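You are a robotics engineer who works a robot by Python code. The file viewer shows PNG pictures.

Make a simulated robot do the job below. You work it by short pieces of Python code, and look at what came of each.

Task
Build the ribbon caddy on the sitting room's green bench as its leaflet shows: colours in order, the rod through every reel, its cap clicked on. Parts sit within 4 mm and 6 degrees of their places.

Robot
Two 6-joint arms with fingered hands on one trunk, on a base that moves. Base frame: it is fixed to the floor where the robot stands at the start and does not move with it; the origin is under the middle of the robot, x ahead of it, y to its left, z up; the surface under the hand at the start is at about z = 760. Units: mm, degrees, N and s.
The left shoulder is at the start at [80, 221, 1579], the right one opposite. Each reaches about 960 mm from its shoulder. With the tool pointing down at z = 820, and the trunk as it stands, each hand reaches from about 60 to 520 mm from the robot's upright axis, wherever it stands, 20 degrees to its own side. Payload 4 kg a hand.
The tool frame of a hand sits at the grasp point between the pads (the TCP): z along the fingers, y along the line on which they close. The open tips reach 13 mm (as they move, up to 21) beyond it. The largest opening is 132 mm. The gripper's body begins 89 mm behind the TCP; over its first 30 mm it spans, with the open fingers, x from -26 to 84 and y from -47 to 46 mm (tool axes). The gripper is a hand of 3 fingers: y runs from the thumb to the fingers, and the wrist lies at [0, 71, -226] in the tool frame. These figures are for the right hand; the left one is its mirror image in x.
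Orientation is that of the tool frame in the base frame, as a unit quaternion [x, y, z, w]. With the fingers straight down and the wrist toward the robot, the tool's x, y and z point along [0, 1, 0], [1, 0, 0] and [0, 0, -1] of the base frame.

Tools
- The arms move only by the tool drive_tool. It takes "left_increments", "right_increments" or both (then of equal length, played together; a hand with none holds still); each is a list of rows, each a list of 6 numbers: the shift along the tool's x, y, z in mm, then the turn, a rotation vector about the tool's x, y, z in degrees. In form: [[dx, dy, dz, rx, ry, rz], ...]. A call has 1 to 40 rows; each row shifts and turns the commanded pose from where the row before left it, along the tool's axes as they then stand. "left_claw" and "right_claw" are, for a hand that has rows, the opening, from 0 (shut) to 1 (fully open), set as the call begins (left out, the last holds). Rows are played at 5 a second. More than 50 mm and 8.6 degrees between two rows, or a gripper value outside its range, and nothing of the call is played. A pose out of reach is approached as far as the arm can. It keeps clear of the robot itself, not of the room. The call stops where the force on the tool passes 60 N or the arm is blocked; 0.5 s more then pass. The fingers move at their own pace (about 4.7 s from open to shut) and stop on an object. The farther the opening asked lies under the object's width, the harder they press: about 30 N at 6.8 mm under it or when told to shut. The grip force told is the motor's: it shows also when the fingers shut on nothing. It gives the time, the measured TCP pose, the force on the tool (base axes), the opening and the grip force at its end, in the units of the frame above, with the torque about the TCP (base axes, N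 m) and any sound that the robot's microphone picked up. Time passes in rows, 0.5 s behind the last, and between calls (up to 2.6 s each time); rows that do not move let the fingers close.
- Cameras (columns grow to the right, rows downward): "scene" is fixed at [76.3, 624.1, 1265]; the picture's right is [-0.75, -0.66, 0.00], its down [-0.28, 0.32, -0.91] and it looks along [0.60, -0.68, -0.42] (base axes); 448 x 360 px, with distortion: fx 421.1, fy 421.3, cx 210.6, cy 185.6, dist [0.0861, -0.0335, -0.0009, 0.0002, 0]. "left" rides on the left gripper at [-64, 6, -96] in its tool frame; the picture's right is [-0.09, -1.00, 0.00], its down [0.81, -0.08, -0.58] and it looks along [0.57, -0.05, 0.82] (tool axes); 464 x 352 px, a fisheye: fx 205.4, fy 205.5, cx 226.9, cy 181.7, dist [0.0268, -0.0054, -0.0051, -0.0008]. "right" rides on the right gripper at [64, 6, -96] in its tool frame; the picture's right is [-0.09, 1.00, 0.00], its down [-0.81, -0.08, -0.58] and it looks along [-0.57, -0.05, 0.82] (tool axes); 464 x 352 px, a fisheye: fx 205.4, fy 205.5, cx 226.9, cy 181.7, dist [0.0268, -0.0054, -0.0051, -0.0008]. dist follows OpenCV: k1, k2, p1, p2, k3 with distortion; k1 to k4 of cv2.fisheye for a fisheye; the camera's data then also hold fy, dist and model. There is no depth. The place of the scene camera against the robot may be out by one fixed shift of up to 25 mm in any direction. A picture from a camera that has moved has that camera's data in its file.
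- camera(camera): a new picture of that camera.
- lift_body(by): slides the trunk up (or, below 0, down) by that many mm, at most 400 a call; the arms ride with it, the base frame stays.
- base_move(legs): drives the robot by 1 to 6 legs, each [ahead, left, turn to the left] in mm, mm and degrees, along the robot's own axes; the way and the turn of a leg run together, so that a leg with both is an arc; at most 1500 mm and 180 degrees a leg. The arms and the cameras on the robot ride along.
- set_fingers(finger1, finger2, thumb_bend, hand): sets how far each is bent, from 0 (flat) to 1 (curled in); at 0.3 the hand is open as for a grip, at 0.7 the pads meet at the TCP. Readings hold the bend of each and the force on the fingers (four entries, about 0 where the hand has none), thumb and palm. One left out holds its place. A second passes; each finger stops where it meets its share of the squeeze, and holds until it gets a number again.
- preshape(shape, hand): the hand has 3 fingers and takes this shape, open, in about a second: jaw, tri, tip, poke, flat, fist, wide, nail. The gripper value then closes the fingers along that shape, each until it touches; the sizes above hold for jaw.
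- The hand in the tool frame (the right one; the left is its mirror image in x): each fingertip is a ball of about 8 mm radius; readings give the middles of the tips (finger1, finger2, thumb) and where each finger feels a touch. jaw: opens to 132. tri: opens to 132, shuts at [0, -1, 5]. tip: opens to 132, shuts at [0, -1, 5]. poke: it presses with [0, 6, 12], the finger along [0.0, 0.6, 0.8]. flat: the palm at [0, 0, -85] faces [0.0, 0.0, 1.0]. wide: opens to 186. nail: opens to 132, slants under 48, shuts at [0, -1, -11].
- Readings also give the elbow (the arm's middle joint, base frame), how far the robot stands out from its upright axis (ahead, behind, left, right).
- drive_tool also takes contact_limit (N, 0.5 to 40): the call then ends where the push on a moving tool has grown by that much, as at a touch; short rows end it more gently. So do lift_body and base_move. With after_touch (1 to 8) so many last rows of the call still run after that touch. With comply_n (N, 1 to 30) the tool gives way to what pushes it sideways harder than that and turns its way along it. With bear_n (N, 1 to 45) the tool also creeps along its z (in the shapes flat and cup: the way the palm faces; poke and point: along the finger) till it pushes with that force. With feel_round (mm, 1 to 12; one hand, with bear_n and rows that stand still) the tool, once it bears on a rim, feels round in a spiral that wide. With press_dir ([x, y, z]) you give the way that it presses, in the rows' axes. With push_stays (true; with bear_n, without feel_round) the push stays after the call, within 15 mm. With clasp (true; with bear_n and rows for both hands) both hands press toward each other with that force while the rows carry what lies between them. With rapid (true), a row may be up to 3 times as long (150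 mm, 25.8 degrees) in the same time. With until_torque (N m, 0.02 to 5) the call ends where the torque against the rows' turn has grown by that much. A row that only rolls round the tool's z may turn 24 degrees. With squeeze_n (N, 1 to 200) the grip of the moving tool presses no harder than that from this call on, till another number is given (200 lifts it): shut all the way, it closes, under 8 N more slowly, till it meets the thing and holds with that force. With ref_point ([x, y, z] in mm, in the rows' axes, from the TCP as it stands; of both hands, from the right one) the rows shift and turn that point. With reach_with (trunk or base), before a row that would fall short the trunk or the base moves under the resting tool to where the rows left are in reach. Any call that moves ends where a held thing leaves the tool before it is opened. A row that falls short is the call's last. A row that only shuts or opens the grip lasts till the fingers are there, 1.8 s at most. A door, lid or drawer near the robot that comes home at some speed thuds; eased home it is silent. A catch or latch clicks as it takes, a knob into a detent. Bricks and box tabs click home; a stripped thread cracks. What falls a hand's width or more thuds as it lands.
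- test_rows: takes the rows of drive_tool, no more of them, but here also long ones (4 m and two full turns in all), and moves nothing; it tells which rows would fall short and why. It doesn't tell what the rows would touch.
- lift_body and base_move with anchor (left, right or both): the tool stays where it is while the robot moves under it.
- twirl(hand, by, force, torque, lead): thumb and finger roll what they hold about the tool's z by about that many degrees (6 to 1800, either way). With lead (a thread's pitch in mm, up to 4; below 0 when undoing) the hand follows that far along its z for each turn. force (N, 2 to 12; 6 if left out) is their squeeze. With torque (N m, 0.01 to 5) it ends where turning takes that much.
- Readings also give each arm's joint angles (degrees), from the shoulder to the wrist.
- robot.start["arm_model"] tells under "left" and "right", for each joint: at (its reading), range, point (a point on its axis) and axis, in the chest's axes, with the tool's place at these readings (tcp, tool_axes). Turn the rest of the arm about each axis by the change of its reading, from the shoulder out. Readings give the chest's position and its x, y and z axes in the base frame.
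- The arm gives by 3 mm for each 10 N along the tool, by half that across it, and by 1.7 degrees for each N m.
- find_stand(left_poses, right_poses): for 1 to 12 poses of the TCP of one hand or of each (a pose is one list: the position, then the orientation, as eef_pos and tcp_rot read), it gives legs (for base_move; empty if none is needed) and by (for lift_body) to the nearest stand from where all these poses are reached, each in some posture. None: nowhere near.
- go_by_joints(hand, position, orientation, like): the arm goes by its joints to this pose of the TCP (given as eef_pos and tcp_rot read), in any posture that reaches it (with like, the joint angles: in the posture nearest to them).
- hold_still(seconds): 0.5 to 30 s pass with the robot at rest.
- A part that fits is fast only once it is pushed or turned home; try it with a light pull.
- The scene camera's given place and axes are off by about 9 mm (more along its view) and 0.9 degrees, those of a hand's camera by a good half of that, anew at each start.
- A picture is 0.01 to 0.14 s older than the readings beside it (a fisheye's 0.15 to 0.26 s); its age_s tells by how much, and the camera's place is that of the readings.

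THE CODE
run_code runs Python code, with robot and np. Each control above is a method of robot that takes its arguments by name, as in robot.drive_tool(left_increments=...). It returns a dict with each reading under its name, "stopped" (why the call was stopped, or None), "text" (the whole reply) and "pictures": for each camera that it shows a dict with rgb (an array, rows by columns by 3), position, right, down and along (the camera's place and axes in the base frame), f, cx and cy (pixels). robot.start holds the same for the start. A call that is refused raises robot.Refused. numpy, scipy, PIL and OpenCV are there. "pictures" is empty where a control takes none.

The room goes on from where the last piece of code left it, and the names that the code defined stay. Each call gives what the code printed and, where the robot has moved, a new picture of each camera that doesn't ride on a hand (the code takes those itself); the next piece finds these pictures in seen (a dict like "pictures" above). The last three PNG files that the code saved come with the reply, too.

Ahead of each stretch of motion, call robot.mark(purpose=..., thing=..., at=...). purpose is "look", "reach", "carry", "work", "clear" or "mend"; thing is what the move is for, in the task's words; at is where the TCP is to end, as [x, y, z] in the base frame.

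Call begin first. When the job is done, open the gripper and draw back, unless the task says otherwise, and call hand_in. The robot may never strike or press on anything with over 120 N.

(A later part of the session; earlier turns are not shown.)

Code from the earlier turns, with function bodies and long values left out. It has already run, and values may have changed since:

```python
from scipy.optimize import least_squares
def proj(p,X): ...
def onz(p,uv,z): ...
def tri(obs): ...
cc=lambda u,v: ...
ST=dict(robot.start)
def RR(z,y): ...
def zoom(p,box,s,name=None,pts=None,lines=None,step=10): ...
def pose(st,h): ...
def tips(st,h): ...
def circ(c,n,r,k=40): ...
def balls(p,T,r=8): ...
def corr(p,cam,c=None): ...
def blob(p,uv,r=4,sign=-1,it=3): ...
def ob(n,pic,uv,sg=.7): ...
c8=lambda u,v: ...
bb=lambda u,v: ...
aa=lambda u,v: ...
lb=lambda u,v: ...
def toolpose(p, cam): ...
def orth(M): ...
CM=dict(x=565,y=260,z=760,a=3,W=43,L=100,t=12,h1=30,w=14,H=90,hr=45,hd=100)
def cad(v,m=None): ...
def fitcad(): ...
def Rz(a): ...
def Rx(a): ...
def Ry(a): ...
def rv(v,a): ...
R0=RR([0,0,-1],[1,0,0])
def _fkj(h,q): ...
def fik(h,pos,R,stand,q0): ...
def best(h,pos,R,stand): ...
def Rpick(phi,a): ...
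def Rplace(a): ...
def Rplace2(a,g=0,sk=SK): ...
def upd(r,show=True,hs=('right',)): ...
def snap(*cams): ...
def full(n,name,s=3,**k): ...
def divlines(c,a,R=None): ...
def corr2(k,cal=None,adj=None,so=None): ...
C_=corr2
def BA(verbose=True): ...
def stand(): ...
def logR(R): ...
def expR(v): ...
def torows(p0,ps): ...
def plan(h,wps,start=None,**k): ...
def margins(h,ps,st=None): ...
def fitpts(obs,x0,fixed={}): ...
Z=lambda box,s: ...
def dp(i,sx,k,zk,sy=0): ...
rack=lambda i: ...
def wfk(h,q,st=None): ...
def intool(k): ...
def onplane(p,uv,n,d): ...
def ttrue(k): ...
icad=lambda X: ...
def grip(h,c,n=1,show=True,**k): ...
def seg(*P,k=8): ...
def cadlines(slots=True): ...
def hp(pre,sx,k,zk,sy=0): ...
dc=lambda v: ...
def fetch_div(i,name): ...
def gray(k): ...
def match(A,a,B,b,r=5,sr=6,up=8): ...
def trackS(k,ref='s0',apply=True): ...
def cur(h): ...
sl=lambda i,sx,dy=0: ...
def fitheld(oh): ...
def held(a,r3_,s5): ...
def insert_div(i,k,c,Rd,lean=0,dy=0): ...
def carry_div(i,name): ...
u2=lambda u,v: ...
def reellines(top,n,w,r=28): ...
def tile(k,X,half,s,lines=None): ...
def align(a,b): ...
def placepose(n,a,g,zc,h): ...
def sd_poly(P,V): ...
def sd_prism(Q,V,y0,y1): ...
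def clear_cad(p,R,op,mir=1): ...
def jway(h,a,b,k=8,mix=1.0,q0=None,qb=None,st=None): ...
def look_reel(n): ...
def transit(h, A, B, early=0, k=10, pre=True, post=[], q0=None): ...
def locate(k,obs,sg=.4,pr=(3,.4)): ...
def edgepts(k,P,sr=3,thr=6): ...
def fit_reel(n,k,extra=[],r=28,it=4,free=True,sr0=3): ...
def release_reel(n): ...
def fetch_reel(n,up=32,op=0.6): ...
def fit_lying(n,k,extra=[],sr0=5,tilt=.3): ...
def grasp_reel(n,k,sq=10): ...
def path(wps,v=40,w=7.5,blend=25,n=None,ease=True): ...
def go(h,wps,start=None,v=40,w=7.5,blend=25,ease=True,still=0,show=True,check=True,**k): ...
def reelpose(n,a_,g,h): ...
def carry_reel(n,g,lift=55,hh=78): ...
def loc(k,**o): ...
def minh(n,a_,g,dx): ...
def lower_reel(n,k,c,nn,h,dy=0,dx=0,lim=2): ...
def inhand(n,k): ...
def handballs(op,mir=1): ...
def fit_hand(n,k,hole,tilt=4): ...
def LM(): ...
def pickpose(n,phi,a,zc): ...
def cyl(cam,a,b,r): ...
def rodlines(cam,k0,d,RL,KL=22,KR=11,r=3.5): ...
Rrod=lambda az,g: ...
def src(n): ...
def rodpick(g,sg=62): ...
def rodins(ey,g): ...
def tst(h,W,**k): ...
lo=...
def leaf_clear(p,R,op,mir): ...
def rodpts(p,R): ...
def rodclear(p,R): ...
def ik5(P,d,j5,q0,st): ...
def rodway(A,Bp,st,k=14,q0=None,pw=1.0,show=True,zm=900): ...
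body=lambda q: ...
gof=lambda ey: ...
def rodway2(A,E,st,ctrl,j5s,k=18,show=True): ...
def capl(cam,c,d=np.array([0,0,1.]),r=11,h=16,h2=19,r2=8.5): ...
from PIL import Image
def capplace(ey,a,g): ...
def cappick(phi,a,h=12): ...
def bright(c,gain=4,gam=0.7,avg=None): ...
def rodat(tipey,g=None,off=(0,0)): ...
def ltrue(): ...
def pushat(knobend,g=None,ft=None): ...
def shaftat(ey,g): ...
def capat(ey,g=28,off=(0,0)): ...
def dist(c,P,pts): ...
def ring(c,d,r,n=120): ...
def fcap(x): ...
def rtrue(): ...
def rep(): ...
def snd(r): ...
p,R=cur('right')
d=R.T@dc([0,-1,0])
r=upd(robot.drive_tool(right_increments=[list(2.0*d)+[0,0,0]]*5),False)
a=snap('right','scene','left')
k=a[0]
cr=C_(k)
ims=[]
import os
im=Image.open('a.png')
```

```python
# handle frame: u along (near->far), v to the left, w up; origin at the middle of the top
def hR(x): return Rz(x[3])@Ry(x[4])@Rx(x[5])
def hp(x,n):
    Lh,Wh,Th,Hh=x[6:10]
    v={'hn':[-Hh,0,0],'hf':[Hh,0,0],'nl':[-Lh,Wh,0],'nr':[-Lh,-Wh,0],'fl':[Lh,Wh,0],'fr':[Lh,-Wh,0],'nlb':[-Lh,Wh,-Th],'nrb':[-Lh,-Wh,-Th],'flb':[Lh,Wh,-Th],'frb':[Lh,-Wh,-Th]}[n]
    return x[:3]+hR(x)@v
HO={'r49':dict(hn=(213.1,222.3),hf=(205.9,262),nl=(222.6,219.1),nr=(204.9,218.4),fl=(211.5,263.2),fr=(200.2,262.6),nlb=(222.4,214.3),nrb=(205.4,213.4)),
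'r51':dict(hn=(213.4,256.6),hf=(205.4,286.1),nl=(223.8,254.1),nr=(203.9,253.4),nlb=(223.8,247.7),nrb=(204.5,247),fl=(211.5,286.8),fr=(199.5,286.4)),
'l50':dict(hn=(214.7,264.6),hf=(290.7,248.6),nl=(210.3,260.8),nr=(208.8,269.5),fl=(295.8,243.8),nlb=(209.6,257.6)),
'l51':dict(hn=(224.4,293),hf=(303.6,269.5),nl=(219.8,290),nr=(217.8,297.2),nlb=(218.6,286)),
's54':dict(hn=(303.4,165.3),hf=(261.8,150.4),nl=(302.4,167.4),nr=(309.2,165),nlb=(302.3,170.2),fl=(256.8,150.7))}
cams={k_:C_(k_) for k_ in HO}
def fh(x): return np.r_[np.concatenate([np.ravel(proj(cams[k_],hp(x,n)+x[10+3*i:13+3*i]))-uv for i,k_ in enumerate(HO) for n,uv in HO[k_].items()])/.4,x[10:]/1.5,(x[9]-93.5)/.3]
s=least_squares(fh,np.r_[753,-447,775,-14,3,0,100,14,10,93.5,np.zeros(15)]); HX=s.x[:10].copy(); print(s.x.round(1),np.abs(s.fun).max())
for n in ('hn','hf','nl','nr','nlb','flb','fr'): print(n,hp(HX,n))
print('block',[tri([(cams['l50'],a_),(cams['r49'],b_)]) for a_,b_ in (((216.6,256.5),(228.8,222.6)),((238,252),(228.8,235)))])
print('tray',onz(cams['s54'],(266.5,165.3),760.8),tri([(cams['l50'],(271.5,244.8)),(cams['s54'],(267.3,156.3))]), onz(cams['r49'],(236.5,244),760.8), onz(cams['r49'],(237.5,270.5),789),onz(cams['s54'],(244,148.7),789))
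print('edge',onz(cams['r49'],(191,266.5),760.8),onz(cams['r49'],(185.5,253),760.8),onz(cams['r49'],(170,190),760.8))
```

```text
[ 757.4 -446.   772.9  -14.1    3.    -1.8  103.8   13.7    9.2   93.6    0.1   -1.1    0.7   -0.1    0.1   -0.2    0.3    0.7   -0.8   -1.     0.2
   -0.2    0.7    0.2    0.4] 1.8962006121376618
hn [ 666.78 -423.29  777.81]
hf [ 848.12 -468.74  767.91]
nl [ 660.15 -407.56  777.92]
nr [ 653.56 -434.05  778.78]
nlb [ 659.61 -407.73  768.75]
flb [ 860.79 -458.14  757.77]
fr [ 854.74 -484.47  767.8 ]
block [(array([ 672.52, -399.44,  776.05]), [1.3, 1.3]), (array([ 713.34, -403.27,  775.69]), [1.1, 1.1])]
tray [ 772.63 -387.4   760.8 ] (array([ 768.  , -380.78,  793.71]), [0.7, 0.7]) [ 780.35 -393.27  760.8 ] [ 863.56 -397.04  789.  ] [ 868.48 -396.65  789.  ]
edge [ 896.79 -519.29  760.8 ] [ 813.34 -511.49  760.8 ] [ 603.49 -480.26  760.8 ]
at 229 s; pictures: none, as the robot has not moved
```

```python
HX[2]=775.0; HX[4]=2.8; HX[5]=0; HX[8]=9.5
def hpick(u=0,tilt=0,roll=0):
    R=hR(HX)@Rx(roll)@Ry(-tilt)@Rz(90)@R0; return HX[:3]+hR(HX)@[u,0,-4.2]-R@[0,0,4.5],R
st=stand()
for cz in (1370,1340,1300,1250,1200):
    s_=f'cz {cz} '
    for u,tl,rl in ((0,0,0),(-10,3,0),(-10,6,0),(-10,3,-6)):
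        q,m=best('right',*hpick(u,tl,rl),(st[0],st[1],0,cz)); s_+=f'{q.round()} {m:.0f} | '
    print(s_)
for dx,dy in ((40,0),(80,0),(0,-100),(0,-150),(50,-100)):
    q,m=best('right',*hpick(-8,3,0),(st[0]+dx,st[1]+dy,0,1370)); print(dx,dy,q.round(),m)
for cz in (1430,1370,1340,1300,1250):
    R=Rz(CM['a'])@R0; q,m=best('right',cad([0,8,97]),R,(st[0],st[1],0,cz)); print('place',cz,q.round(),round(m),end=' ')
    R=Rz(CM['a']+180)@R0; q,m=best('right',cad([0,8,97]),R,(st[0],st[1],0,cz)); print('flip',q.round(),round(m))
print(intool('r64')['position'],[np.ravel(proj(intool('r64'),[x,0,0])).round() for x in (93.5,85,78,-93.5,-102,-110)])
```

```text
cz 1370 [ 20.  74.   0.  13. -49. -57. -67.] -99 | [ 21.  68.   0.  13. -48. -59. -69.] -99 | [ 21.  58.   0.  13. -43. -65. -77.] -99 | [ 19.  68.   0.  13. -52. -60. -66.] -99 | 
cz 1340 [ 20.  74.   0.  13. -47. -60. -71.] -99 | [ 20.  61.   0.  13. -43. -69. -80.] -99 | [ 21.  56.   0.  17. -40. -71. -83.] -99 | [ 18.  62.   0.  13. -49. -70. -75.] -99 | 
cz 1300 [ 20.  66.   0.  13. -42. -73. -84.] -99 | [ 21.  65.   0.  13. -43. -68. -79.] -99 | [ 21.  61.   0.  13. -43. -69. -80.] -99 | [ 18.  63.   0.  13. -49. -72. -77.] -99 | 
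cz 1250 [ 20.  70.   0.  13. -42. -73. -83.] -99 | [ 20.  57.   0.  27. -40. -81. -91.] 12 | [ 21.  51.   0.  37. -40. -82. -92.] 22 | [ 18.  56.   0.  26. -47. -81. -88.] 11 | 
cz 1200 [ 20.  65.   0.  17. -40. -83. -92.] 2 | [ 20.  54.   0.  40. -40. -89. -98.] 25 | [ 21.  51.   0.  47. -39. -89. -98.] 26 | [ 18.  53.   0.  40. -46. -89. -96.] 25 | 
40 0 [ 22.  57.   0.  13. -44. -66. -79.] -99
80 0 [ 23.  40.   0.  38. -41. -75. -89.] 23.05548641783799
0 -100 [ 12.  66.   0.  13. -45. -62. -63.] -99
0 -150 [  8.  62.   0.  13. -43. -68. -63.] -99
50 -100 [ 13.  39.   0.  40. -41. -82. -82.] 24.5558597457522
place 1430 [-40.  63.   0.  13.  22. -95.  31.] -99 flip [ -49.   26.    0.   66.  -30.  -64. -129.] 43
place 1370 [ -40.   50.    0.   32.   25. -115.   40.] 0 flip [ -49.   26.    0.   76.  -28.  -73. -134.] 38
place 1340 [ -40.   49.    0.   41.   26. -121.   43.] -6 flip [ -49.   26.    0.   80.  -27.  -77. -136.] 36
place 1300 [ -40.   48.    0.   49.   28. -128.   47.] -13 flip [ -49.   28.    0.   84.  -27.  -83. -139.] 32
place 1250 [ -40.   49.    0.   55.   32. -134.   52.] -19 flip [ -49.   31.    0.   89.  -27.  -89. -142.] 26
[ 62.73   7.12 -86.26] [array([199., -15.]), array([202.,   4.]), array([204.,  20.]), array([237., 275.]), array([238., 280.]), array([239., 284.])]
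at 229 s; pictures: none, as the robot has not moved
```

```python
def links(h,q,st):
    c=np.array([st[0]+7,st[1],st[3]]); p,Rr,A_,Pp=_fkj(h,np.array(q,float)); return c+Pp,c+p,Rr
Pp,pt,_=links('left',ST['left_joint angles'],stand()); print(Pp.round(),ST['left_elbow'])
def segd(a,b,c,d):
    U=np.linspace(a,b,40); V=np.linspace(c,d,60); return np.linalg.norm(U[:,None]-V[None],axis=2).min()
SC=C_('s64')['position']; tg=[cad([0,93.5,95]),cad([0,-93.5,95])]
res=[]
for ex in (0,40,80,120):
  for ey in (170,200,240,280):
    for ez in (70,110,150,200):
      for g in (25,35,45):
        P_=cad([ex,ey,ez]); R_=Rrod(CM['a'],g); ok=True
        for cz in (1370,1235):
            s2=(st[0],st[1],0,cz); q,m=fik('left',P_,R_,s2,ST['left_joint angles']); ok&=(m>8 and body(q)<0.105)
        if not ok: continue
        Pp,pt,_=links('left',q,s2); wr=P_+R_@[0,71,-226]
        v=min(min(segd(Pp[2],wr,SC,t_)-55,segd(wr,P_+R_@[0,0,-90],SC,t_)-55,segd(Pp[1],Pp[2],SC,t_)-75) for t_ in tg)
        res.append((round(v),ex,ey,ez,g,q.round().tolist(),round(Pp[2][2])))
res.sort(reverse=True)
for r_ in res[:30]: print(r_)
```

```text
[[ 136.  301. 1475.]
 [ 136.  301. 1371.]
 [  66.  276. 1002.]
 [ 171.  313.  969.]
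 [ 390.  390.  981.]
 [ 456.  395.  960.]] [68.0, 273.6, 1001.0]
(42, 40, 280, 70, 45, [44.0, -7.0, 0.0, 117.0, -119.0, 46.0, -56.0], 858)
(34, 80, 280, 70, 45, [40.0, -2.0, 0.0, 112.0, -122.0, 43.0, -53.0], 859)
(27, 120, 280, 70, 45, [36.0, 3.0, 0.0, 106.0, -124.0, 40.0, -52.0], 863)
(16, 40, 280, 110, 45, [44.0, -5.0, 0.0, 122.0, -124.0, 50.0, -48.0], 859)
(16, 40, 280, 70, 35, [42.0, -2.0, 0.0, 118.0, -134.0, 55.0, -42.0], 859)
(11, 80, 280, 70, 35, [38.0, 2.0, 0.0, 113.0, -137.0, 52.0, -39.0], 862)
(10, 80, 280, 110, 45, [40.0, -0.0, 0.0, 117.0, -127.0, 47.0, -45.0], 860)
(10, 80, 240, 70, 45, [34.0, -5.0, 0.0, 115.0, -127.0, 39.0, -49.0], 859)
(6, 120, 280, 70, 35, [35.0, 7.0, 0.0, 107.0, -140.0, 49.0, -38.0], 869)
(5, 120, 280, 110, 45, [36.0, 5.0, 0.0, 111.0, -130.0, 44.0, -44.0], 865)
(4, 120, 240, 70, 45, [31.0, 0.0, 0.0, 109.0, -130.0, 36.0, -46.0], 861)
(0, 0, 280, 70, 25, [43.0, -2.0, 0.0, 123.0, -142.0, 67.0, -35.0], 859)
(-4, 40, 280, 70, 25, [39.0, 3.0, 0.0, 118.0, -145.0, 65.0, -33.0], 863)
(-7, 80, 280, 70, 25, [36.0, 7.0, 0.0, 112.0, -148.0, 62.0, -31.0], 869)
(-7, 40, 280, 110, 35, [41.0, 0.0, 0.0, 123.0, -138.0, 60.0, -36.0], 861)
(-8, 40, 280, 150, 45, [44.0, -2.0, 0.0, 126.0, -129.0, 54.0, -41.0], 859)
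(-10, 80, 280, 110, 35, [38.0, 5.0, 0.0, 117.0, -141.0, 57.0, -34.0], 865)
(-10, 40, 240, 70, 35, [36.0, -6.0, 0.0, 122.0, -140.0, 51.0, -37.0], 858)
(-11, 120, 280, 70, 25, [33.0, 12.0, 0.0, 106.0, -150.0, 60.0, -29.0], 878)
(-11, 80, 280, 150, 45, [40.0, 2.0, 0.0, 121.0, -132.0, 51.0, -38.0], 863)
(-12, 120, 280, 110, 35, [35.0, 10.0, 0.0, 111.0, -143.0, 54.0, -32.0], 872)
(-13, 120, 280, 150, 45, [36.0, 7.0, 0.0, 115.0, -135.0, 48.0, -37.0], 868)
(-14, 80, 240, 70, 35, [33.0, -1.0, 0.0, 116.0, -143.0, 49.0, -34.0], 860)
(-15, 80, 240, 110, 45, [34.0, -3.0, 0.0, 120.0, -133.0, 43.0, -41.0], 859)
(-17, 120, 240, 70, 35, [30.0, 5.0, 0.0, 110.0, -146.0, 47.0, -32.0], 865)
(-17, 80, 200, 70, 45, [28.0, -8.0, 0.0, 118.0, -135.0, 34.0, -42.0], 859)
(-18, 120, 240, 110, 45, [31.0, 2.0, 0.0, 114.0, -136.0, 41.0, -38.0], 862)
(-18, 0, 200, 150, 25, [30.0, -1.0, 0.0, 138.0, -156.0, 76.0, -18.0], 860)
(-21, 80, 200, 200, 45, [28.0, 1.0, 0.0, 132.0, -150.0, 53.0, -21.0], 862)
(-21, 80, 170, 150, 45, [23.0, -5.0, 0.0, 129.0, -152.0, 43.0, -23.0], 859)
at 229 s; pictures: none, as the robot has not moved
```

```python
LB=135
hp_,hR_=hpick(-14,3)
print(best('right',hp_,hR_,(st[0],st[1],0,st[3]-LB)))
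p,R=cur('right'); A=(p+dc([0,-38,14]),R); B=(hp_+[0,0,LB+32],hR_)
W,ps=transit('right',A,B,1); rowsR,ps=plan('right',W,w=8.3,v=45,blend=20); Bs=np.array(handballs(40,1))
print([(round((( Bs[:,:3]@R_.T+pp)[:,2]-Bs[:,3]).min()),clear_cad(pp,R_,40)[0]) for pp,R_ in ps]); print([pp.round().tolist() for pp,_ in ps])
PL_=(cad([30,280,66]),Rrod(CM['a'],45))
rowsL,psL=plan('left',[PL_],v=18,w=4); print(margins('left',psL))
rowsR=[[0]*6]*3+rowsR; rowsL=[[0]*6]*2+rowsL; rowsL+=[[0]*6]*(len(rowsR)-len(rowsL))
t=robot.test_rows(left_increments=rowsL,right_increments=rowsR)['text']; print(t)
```

```text
(array([ 20.52,  53.57,   0.  ,  35.23, -39.93, -84.95, -94.18]), 20.22933946468327)
bump 22 rows 20 margin 3
[(779, 18.6), (790, 29.5), (803, 42.2), (815, 53.9), (826, 65.3), (838, 76.9), (849, 88.7), (862, 100.9), (874, 113.4), (886, 125.7), (896, 134.9), (904, 142.9), (911, 150.0), (917, 156.0), (922, 160.8), (926, 165.0), (929, 167.8), (929, 168.7), (930, 169.1), (930, 169.2)]
[[572.0, 129.0, 809.0], [576.0, 101.0, 820.0], [584.0, 72.0, 835.0], [593.0, 44.0, 850.0], [602.0, 14.0, 863.0], [612.0, -17.0, 876.0], [622.0, -49.0, 888.0], [633.0, -85.0, 899.0], [645.0, -123.0, 910.0], [657.0, -164.0, 920.0], [670.0, -205.0, 927.0], [683.0, -246.0, 933.0], [696.0, -287.0, 937.0], [708.0, -328.0, 940.0], [720.0, -367.0, 942.0], [731.0, -403.0, 943.0], [740.0, -429.0, 943.0], [742.0, -438.0, 943.0], [743.0, -442.0, 943.0], [744.0, -443.0, 943.0]]
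([22, 29, 38, 42, 44, 45, 47, 49, 51, 52], array([ 45.,  -9.,   0.,  95., -94.,  41., -89.]))
every row is in reach
left fingertips at the last pose, as now bent (base frame): [[558.0, 554.0, 806.0], [561.0, 530.0, 806.0], [594.0, 545.0, 842.0]]
right fingertips at the last pose, as now bent (base frame): [[737.0, -428.0, 940.0], [760.0, -435.0, 939.0], [742.0, -458.0, 941.0]]
at 229 s; pictures: scene
```

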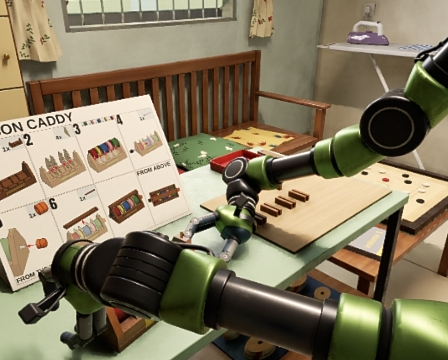

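```python
A=(p+dc([0,-38,9]),R)
W,ps=transit('right',A,B,0); rowsR,ps=plan('right',W,w=8.3,v=45,blend=20)
print([round((( Bs[:,:3]@R_.T+pp)[:,2]-Bs[:,3]).min()) for pp,R_ in ps],[round(pp[1]) for pp,_ in ps])
lo=[((Bs[:,:3]@R_.T+pp)[:,2]-Bs[:,3])[(Bs[:,:3]@R_.T+pp)[:,1]-Bs[:,3]<-60].min() for pp,R_ in ps]; print(np.round(lo)); assert min(lo)>800
rowsL,psL=plan('left',[PL_],v=18,w=4)
rowsR=[[0]*6]*3+rowsR; rowsL=[[0]*6]*3+rowsL; rowsL+=[[0]*6]*(len(rowsR)-len(rowsL))
t=robot.test_rows(left_increments=rowsL,right_increments=rowsR)['text']; assert 'fall short' not in t
robot.mark(purpose='reach',thing='handle',at=hp_.tolist())
r=upd(robot.drive_tool(left_increments=rowsL,right_increments=rowsR,right_claw=0.31),False); print(snd(r),cur('right')[0]-B[0],cur('left')[0],ST['right_joint angles'],ST['chest position'])
a=snap('right','scene','left'); k=a[0]; cr=C_(k); print(a); trackS(a[1])
def hlines(x): 
    return [np.vstack([np.linspace(hp(x,a_),hp(x,b_),12) for a_,b_ in (('nl','fl'),('fl','fr'),('fr','nr'),('nr','nl'),('nl','nlb'),('nlb','nrb'),('nrb','nr'))]),np.linspace(hp(x,'nlb'),hp(x,'flb'),12),np.linspace(hp(x,'nrb'),hp(x,'frb'),12),circ(hp(x,'hn'),hR(x)[:,2],3.2),circ(hp(x,'hf'),hR(x)[:,2],3.2)]
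full(k,'a.png',2,lines=hlines(HX)); zoom(C_(a[1]),(70,220,220,360),7,'c.png'); full(a[2],'b.png',2)
```

```text
bump 8 rows 18 margin 2
[778, 785, 792, 799, 808, 818, 829, 840, 851, 863, 875, 888, 901, 914, 925, 928, 930, 930] [128, 96, 58, 20, -20, -61, -102, -144, -186, -227, -269, -311, -353, -394, -427, -437, -441, -443]
[799. 796. 811. 819. 810. 818. 829. 840. 851. 863. 875. 888. 901. 914. 925. 928. 930. 930.]
Traceback (most recent call last):
  File "code126", line 4, in <module>
    lo=[((Bs[:,:3]@R_.T+pp)[:,2]-Bs[:,3])[(Bs[:,:3]@R_.T+pp)[:,1]-Bs[:,3]<-60].min() for pp,R_ in ps]; print(np.round(lo)); assert min(lo)>800
                                                                                                                                   ^^^^^^^^^^^
AssertionError
at 229 s; pictures: none, as the robot has not moved
```

```python
A=(p+dc([0,-36,15]),Ry(-3)@R)
W,ps=transit('right',A,B,0); rowsR,ps=plan('right',W,w=8.3,v=45,blend=20)
lo=[((Bs[:,:3]@R_.T+pp)[:,2]-Bs[:,3])[(Bs[:,:3]@R_.T+pp)[:,1]-Bs[:,3]<-60].min() for pp,R_ in ps]; print(np.round(lo)); assert min(lo)>800
rowsL,psL=plan('left',[PL_],v=18,w=4)
rowsR=[[0]*6]*3+rowsR; rowsL=[[0]*6]*3+rowsL; rowsL+=[[0]*6]*(len(rowsR)-len(rowsL))
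t=robot.test_rows(left_increments=rowsL,right_increments=rowsR)['text']; assert 'fall short' not in t
robot.mark(purpose='reach',thing='handle',at=hp_.tolist())
r=upd(robot.drive_tool(left_increments=rowsL,right_increments=rowsR,right_claw=0.31),False); print(snd(r),cur('right')[0]-B[0],cur('left')[0],ST['right_joint angles'],ST['chest position'])
a=snap('right','scene','left'); k=a[0]; cr=C_(k); print(a); trackS(a[1])
def hlines(x): 
    return [np.vstack([np.linspace(hp(x,a_),hp(x,b_),12) for a_,b_ in (('nl','fl'),('fl','fr'),('fr','nr'),('nr','nl'),('nl','nlb'),('nlb','nrb'),('nrb','nr'))]),np.linspace(hp(x,'nlb'),hp(x,'flb'),12),np.linspace(hp(x,'nrb'),hp(x,'frb'),12),circ(hp(x,'hn'),hR(x)[:,2],3.2),circ(hp(x,'hf'),hR(x)[:,2],3.2)]
full(k,'a.png',2,lines=hlines(HX)); zoom(C_(a[1]),(60,220,220,360),7,'c.png'); full(a[2],'b.png',2)
```

```text
bump 8 rows 18 margin 2
[802. 802. 816. 823. 814. 821. 832. 843. 854. 865. 877. 889. 902. 915. 925. 928. 930. 930.]
[] [ 2.44 -0.42  1.07] [574.08 543.22 828.77] [20.6, 51.5, 0.0, 45.5, -39.7, -91.0, -99.2] [63.6, 78.1, 1370.1]
pics ['r65', 's65', 'l65']
['r65', 's65', 'l65']
caddy [564.32 263.69   4.24] 13 0.06
at 235 s; pictures: scene, a.png, c.png, b.png
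```

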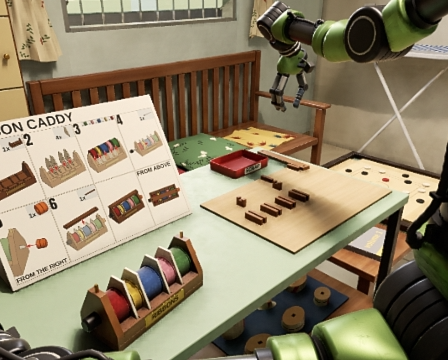

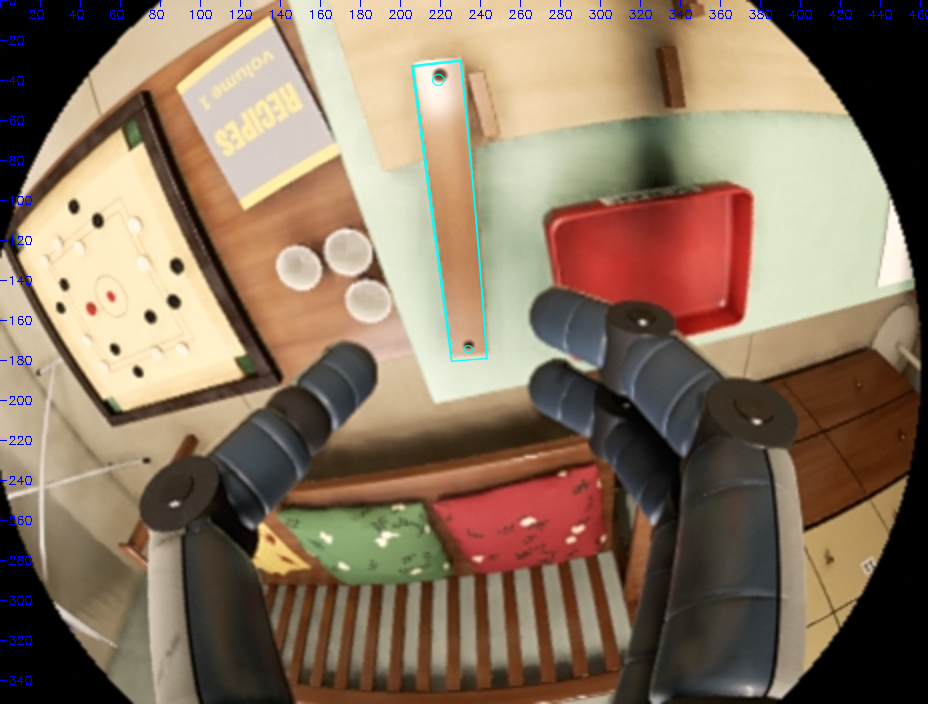

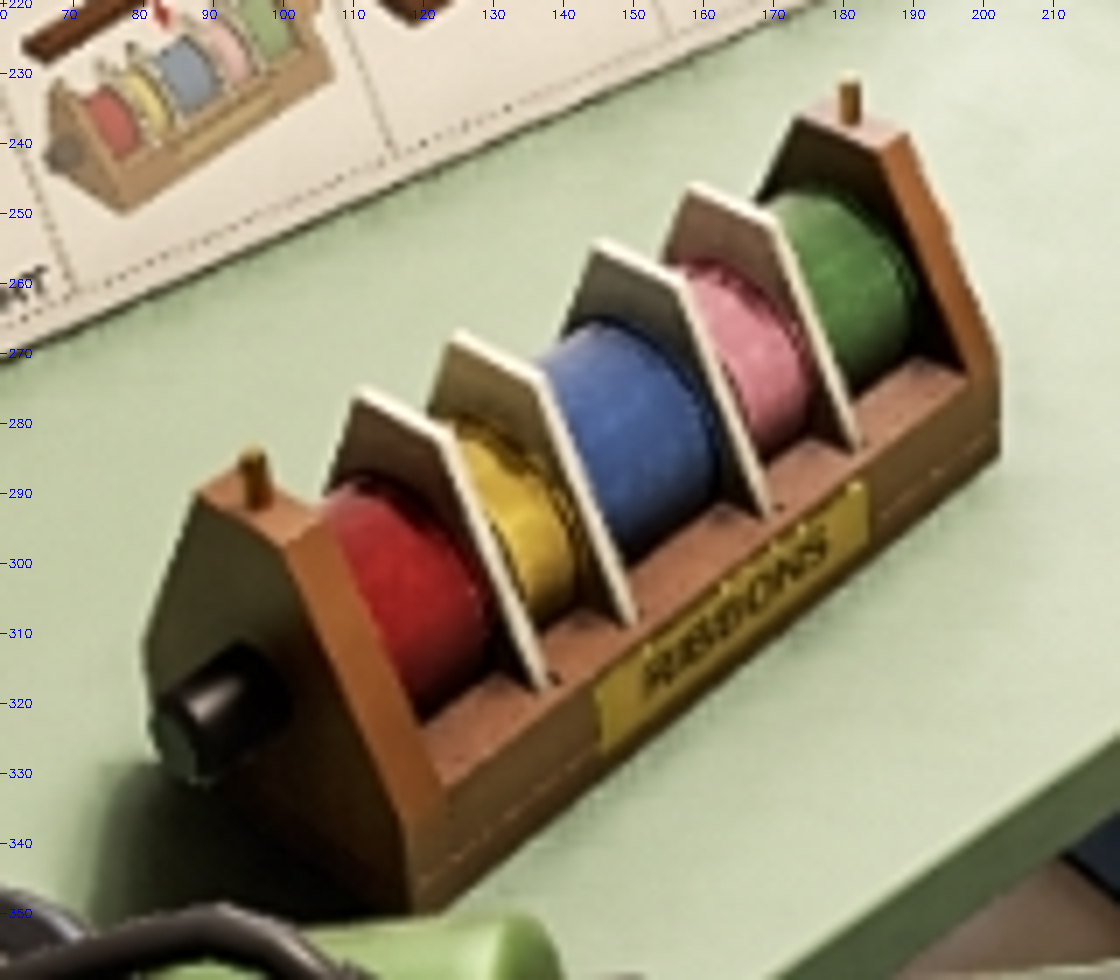

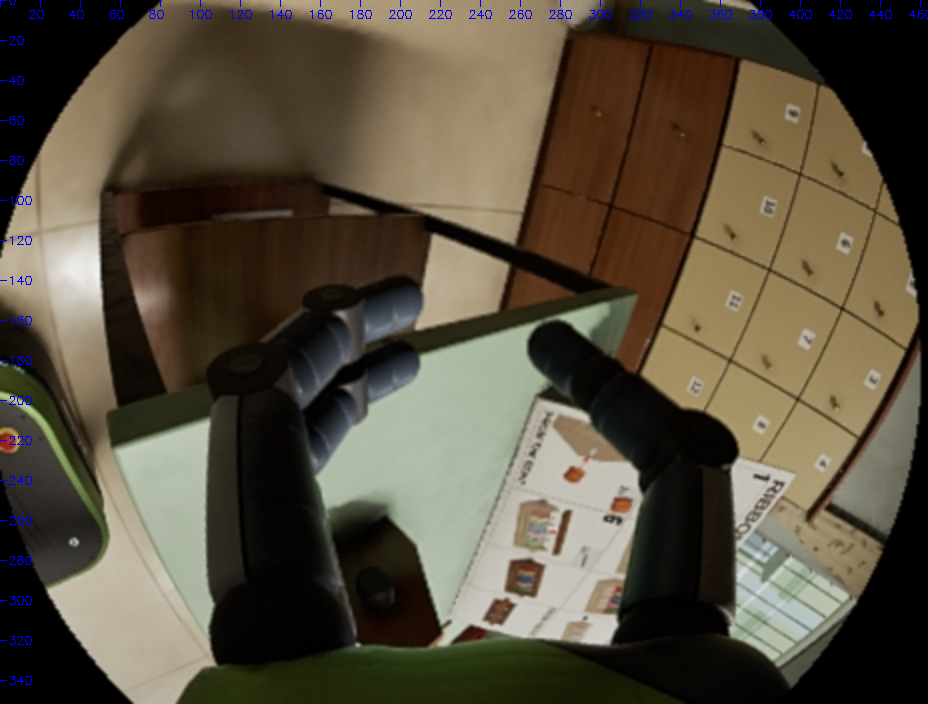

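```python
r=upd(robot.lift_body(by=-135,anchor='left'),False); print(r['stopped'],snd(r),cur('right')[0]-hp_,cur('left')[0],ST['chest position'],ST['left_elbow'])
a=snap('right','scene'); k=a[0]; cr=C_(k); print(a); tt=ttrue(k); T=np.array(ST['right_fingertips'])@tt[1].T+tt[0]
zoom(cr,(130,0,340,280),4,'a.png',lines=hlines(HX)); cs=C_(a[1]); zoom(cs,(240,120,320,180),14,'c.png',lines=hlines(HX)+balls(cs,T))
ims=[]
for k_,n in (('r65','hn'),('r65','hf'),(k,'hn'),(k,'hf')):
    c=C_(k_); u=np.ravel(proj(c,hp(HX,n))).round().astype(int); y0=max(0,u[1]-20); zoom(c,(u[0]-27,y0,u[0]+27,y0+40),10,'t.png'); ims.append(np.array(Image.open('t.png').convert('RGB')))
os.remove('t.png'); Image.fromarray(np.vstack([np.hstack(ims[:2]),np.hstack(ims[2:])])).save('b.png')
```

```text
None [] [ 2.84  0.04 33.63] [573.68 543.32 829.11] [63.3, 78.2, 1236.2] [125.4, 289.8, 861.8]
pics ['r66', 's66']
['r66', 's66']
at 238 s; pictures: scene, a.png, c.png, b.png
```

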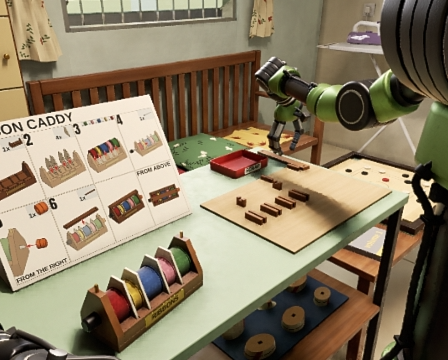

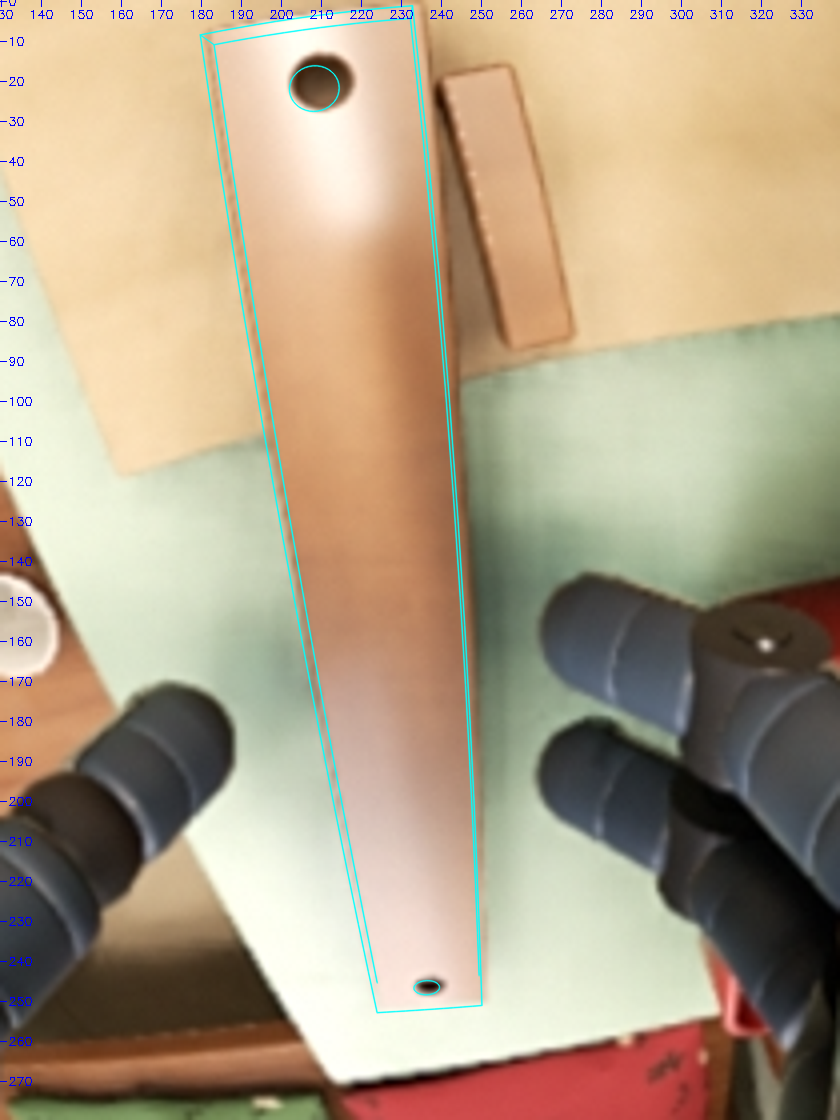

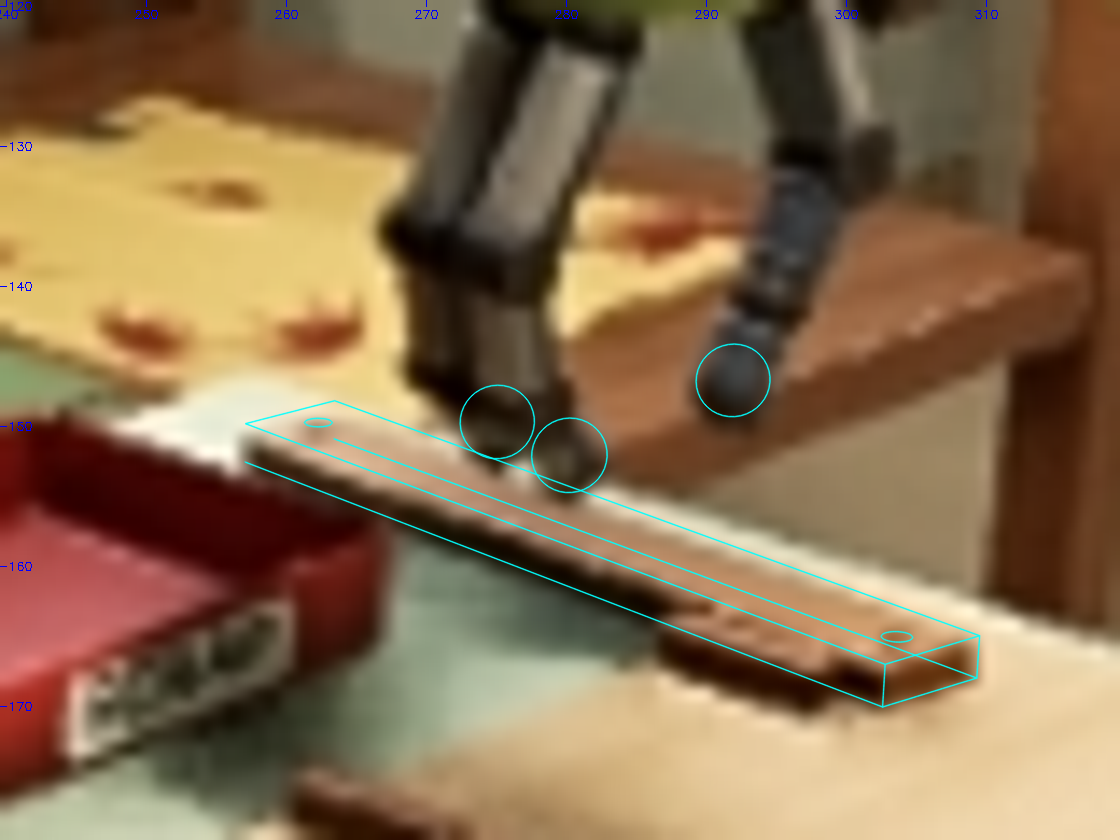

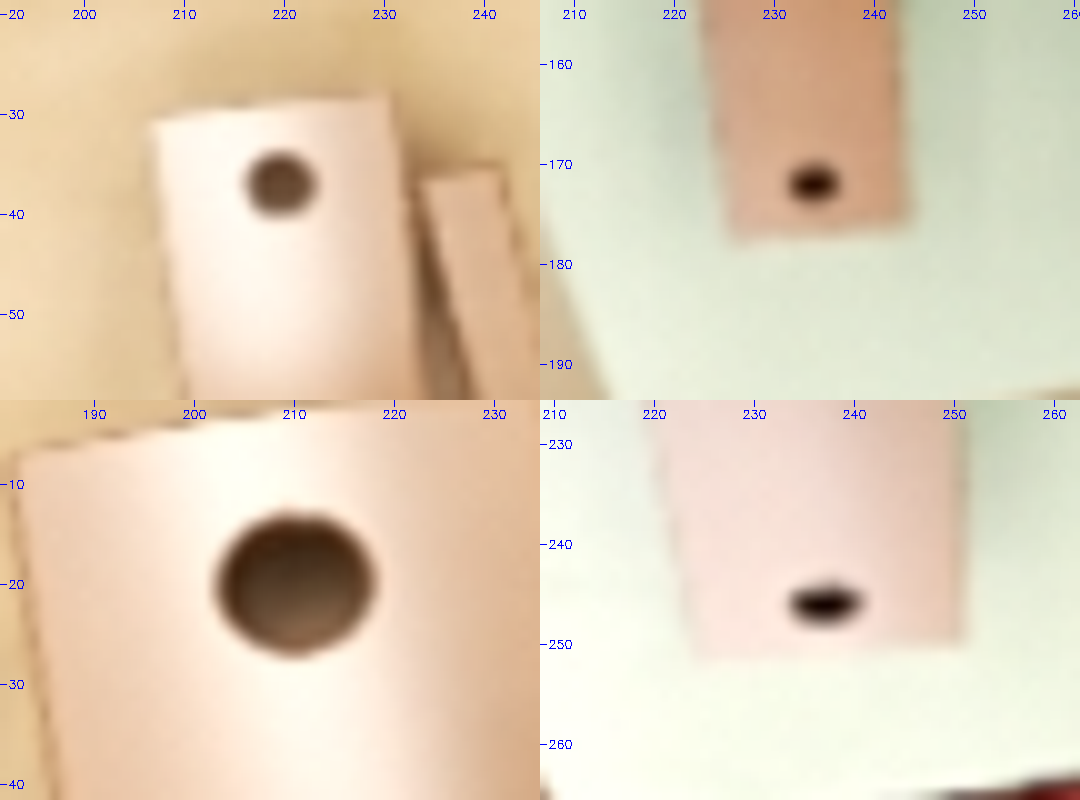

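```python
HO['r65']=dict(hn=(219.6,37),hf=(234,172),nl=(230.3,28.2),nr=(206.3,30.7),fl=(243.8,176.5),fr=(225.4,178))
HO['r66']=dict(hn=(210,19.9),hf=(237.1,246.1),nr=(182.2,7),fl=(251,250),fr=(224,251.5))
cams={k_:C_(k_) for k_ in HO}
s=least_squares(fh,np.r_[HX,np.zeros(21)]); print(s.x[:10].round(2),s.x[10:].reshape(-1,3).round(1),np.abs(s.fun).max())
HX=s.x[:10].copy(); HXw=HX.copy(); HX[:3]+=s.x[-3:]
for n in ('hn','hf','nlb','flb','frb'): print(n,hp(HX,n))
ih=lambda X:hR(HX).T@(X-HX[:3])
print('board edge',ih(onz(cr,(250,94),768)),ih(onz(cr,(275,88),768)),ih(onz(cr,(190,110),768)),ih(onz(cr,(160,118.5),768)))
c5=cams['r65']; print('tray',[ih(onz(c5,u,790)).round() for u in ((272.5,112),(276,104),(283,101.5),(277,140))])
hp_,hR_=hpick(-15,2); Bs=np.array(handballs(41,1)); P_=np.array([ih(x) for x in Bs[:,:3]@hR_.T+hp_]); print(P_[[0,6,21,27,31,34,42]].round(1))
```

```text
[ 756.51 -445.13  773.68  -14.14    3.     -1.27  103.41   13.6     9.22   93.67] [[-0.  -1.9  0.5]
 [-0.2 -0.7 -0.6]
 [ 0.7  0.9 -0.9]
 [-0.5  0.3 -0.5]
 [ 0.7  0.4  0.2]
 [-1.2  0.6  0.1]
 [ 0.5  0.4  1.3]] 2.0656085121533607
hn [ 666.32 -421.91  779.89]
hf [ 847.73 -467.63  770.1 ]
nlb [ 659.68 -406.42  770.89]
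flb [ 859.96 -456.89  760.08]
frb [ 853.34 -483.28  760.69]
board edge [-47.51  18.43  -9.08] [-50.5   34.18  -8.89] [-41.22 -20.03  -9.61] [-38.58 -41.07  -9.94]
tray [array([-3., 53., 16.]), array([-13.,  58.,  16.]), array([-16.,  66.,  16.]), array([34., 59., 18.])]
[[-27.   28.5  -5.1]
 [-27.6  42.   13.4]
 [ -3.   28.5  -4.3]
 [ -3.6  42.   14.2]
 [ -4.2  45.4  30.3]
 [ -4.8  48.8  46.4]
 [-15.  -28.5  -4.7]]
at 238 s; pictures: none, as the robot has not moved
```

```python
HX[5]=-0.6; hp_,hR_=hpick(-15,1.5)
go('right',[(hp_+[0,0,20],hR_),(hp_,hR_)],start=tt,v=7,blend=4,contact_limit=2,show=False,right_claw=0.255); print(ST['stopped'],cur('right')[0]-hp_,ST['right_wrist_force'],ST['right_finger forces'],ST['right_grip_width'])
a=snap('right','scene'); k=a[0]; cr=C_(k); print(a); tt=ttrue(k); T=np.array(ST['right_fingertips'])@tt[1].T+tt[0]; print([ih(x) for x in T])
zoom(cr,(130,0,340,300),4,'a.png',lines=hlines(HX)); cs=C_(a[1]); zoom(cs,(240,120,320,180),14,'c.png',lines=hlines(HXw)+balls(cs,T))
```

```text
move err [ 0.28 -0.46 -2.24] cum [ 0.28 -0.46 -2.24] 
None [ 0.17 -0.24 -2.36] [0.4, 0.0, -0.1] [0.1, 0.0, 0.0, 0.1, 0.1, 0.0] 33.8
pics ['r67', 's67']
['r67', 's67']
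[array([-26.9 ,  24.54,  -7.79]), array([-3.1 , 23.96, -7.56]), array([-14.4 , -26.65,  -6.55])]
at 240 s; pictures: scene, a.png, c.png
```

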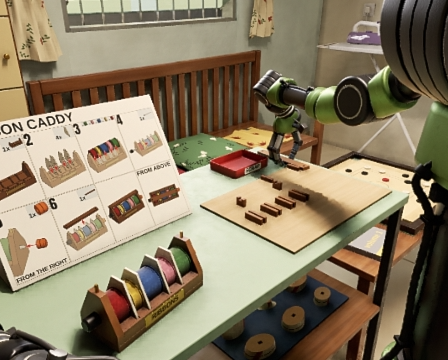

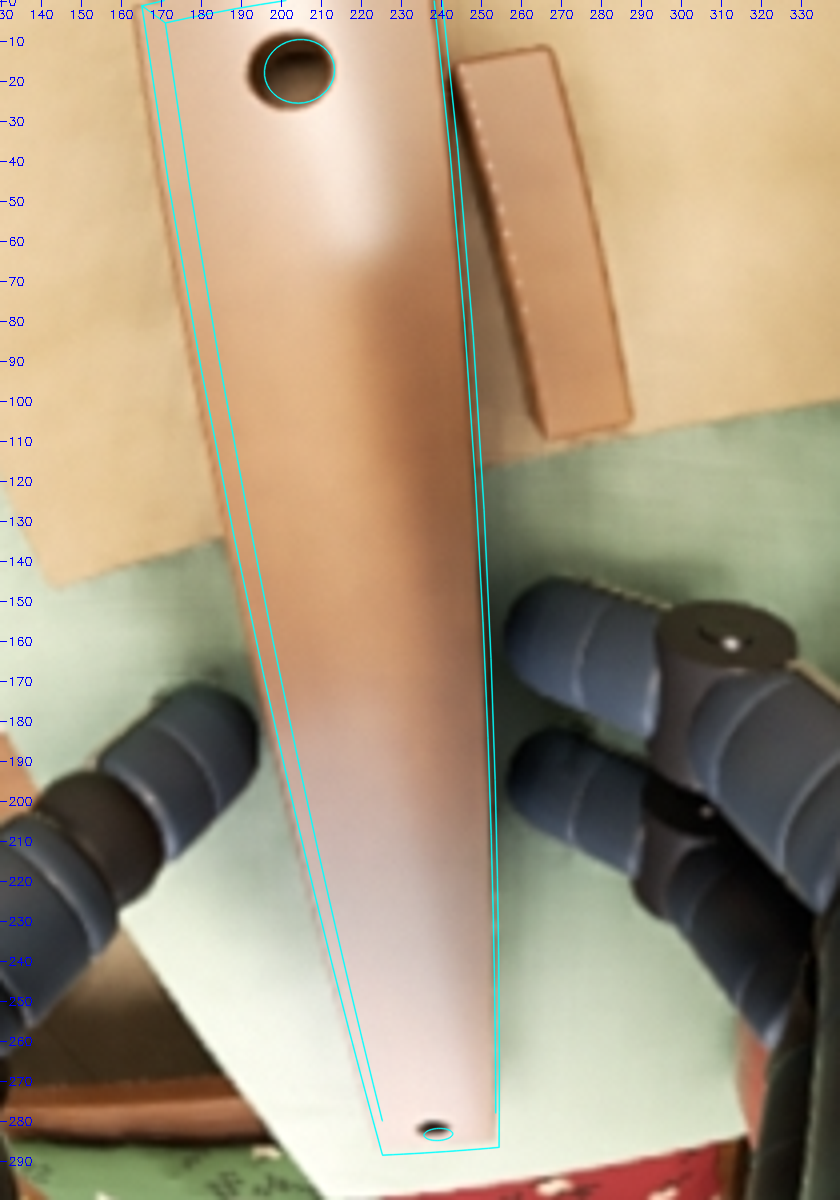

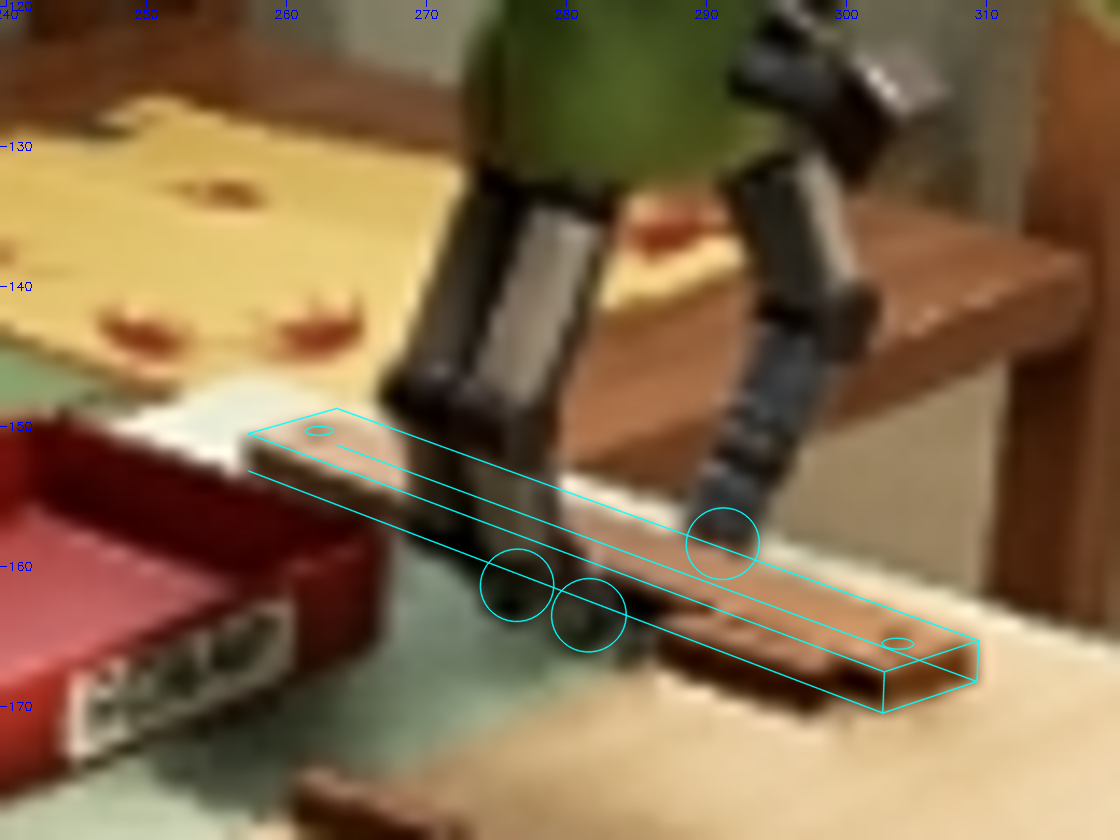

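```python
p,R=cur('right'); d=R.T@np.array([0,0,0.9])
upd(robot.drive_tool(right_increments=[list(d)+[0,0,0]]+[[0]*6]*3,right_claw=0.0,squeeze_n=25))
a=snap('right','scene'); k=a[0]; cr=C_(k); print(a)
zoom(cr,(130,0,340,300),4,'a.png',lines=hlines(HX))
```

```text
clock: 241.8
right_eef_pos: [741.7, -440.1, 775.9]
right_tcp_rot: [0.123, 0.992, 0.0, -0.014]
right_wrist_force: [-0.6, -1.0, -0.4]
right_mean force: [0.07, -0.23, -0.06]
right_ft_torque: [-0.05, -0.01, -0.01]
right_grip_width: 25.5
right_grasp_force: 24.8
right_bend: [0.63, 0.63, 0.62]
right_finger forces: [11.8, 11.7, 0.0, 0.0, 23.8, 0.1]
right_fingertips: [[11.7, 20.4, 5.4], [-12.2, 19.6, 5.2], [-0.7, -18.7, 3.2]]
right_touch: [[11.1, 15.1, 4.8], [-12.1, 15.2, 5.0], [-0.1, -13.7, 3.1]]
right_joint angles: [20.4, 52.8, 0.0, 37.4, -40.2, -87.2, -95.7]
right joints allow a turn about the tool's z of: [10.0, -70.0]
robot x, y, heading: [62.0, 77.3, 0.0]
chest position: [63.4, 78.2, 1236.2]
pics ['r68', 's68']
['r68', 's68']
at 242 s; pictures: scene, a.png
```

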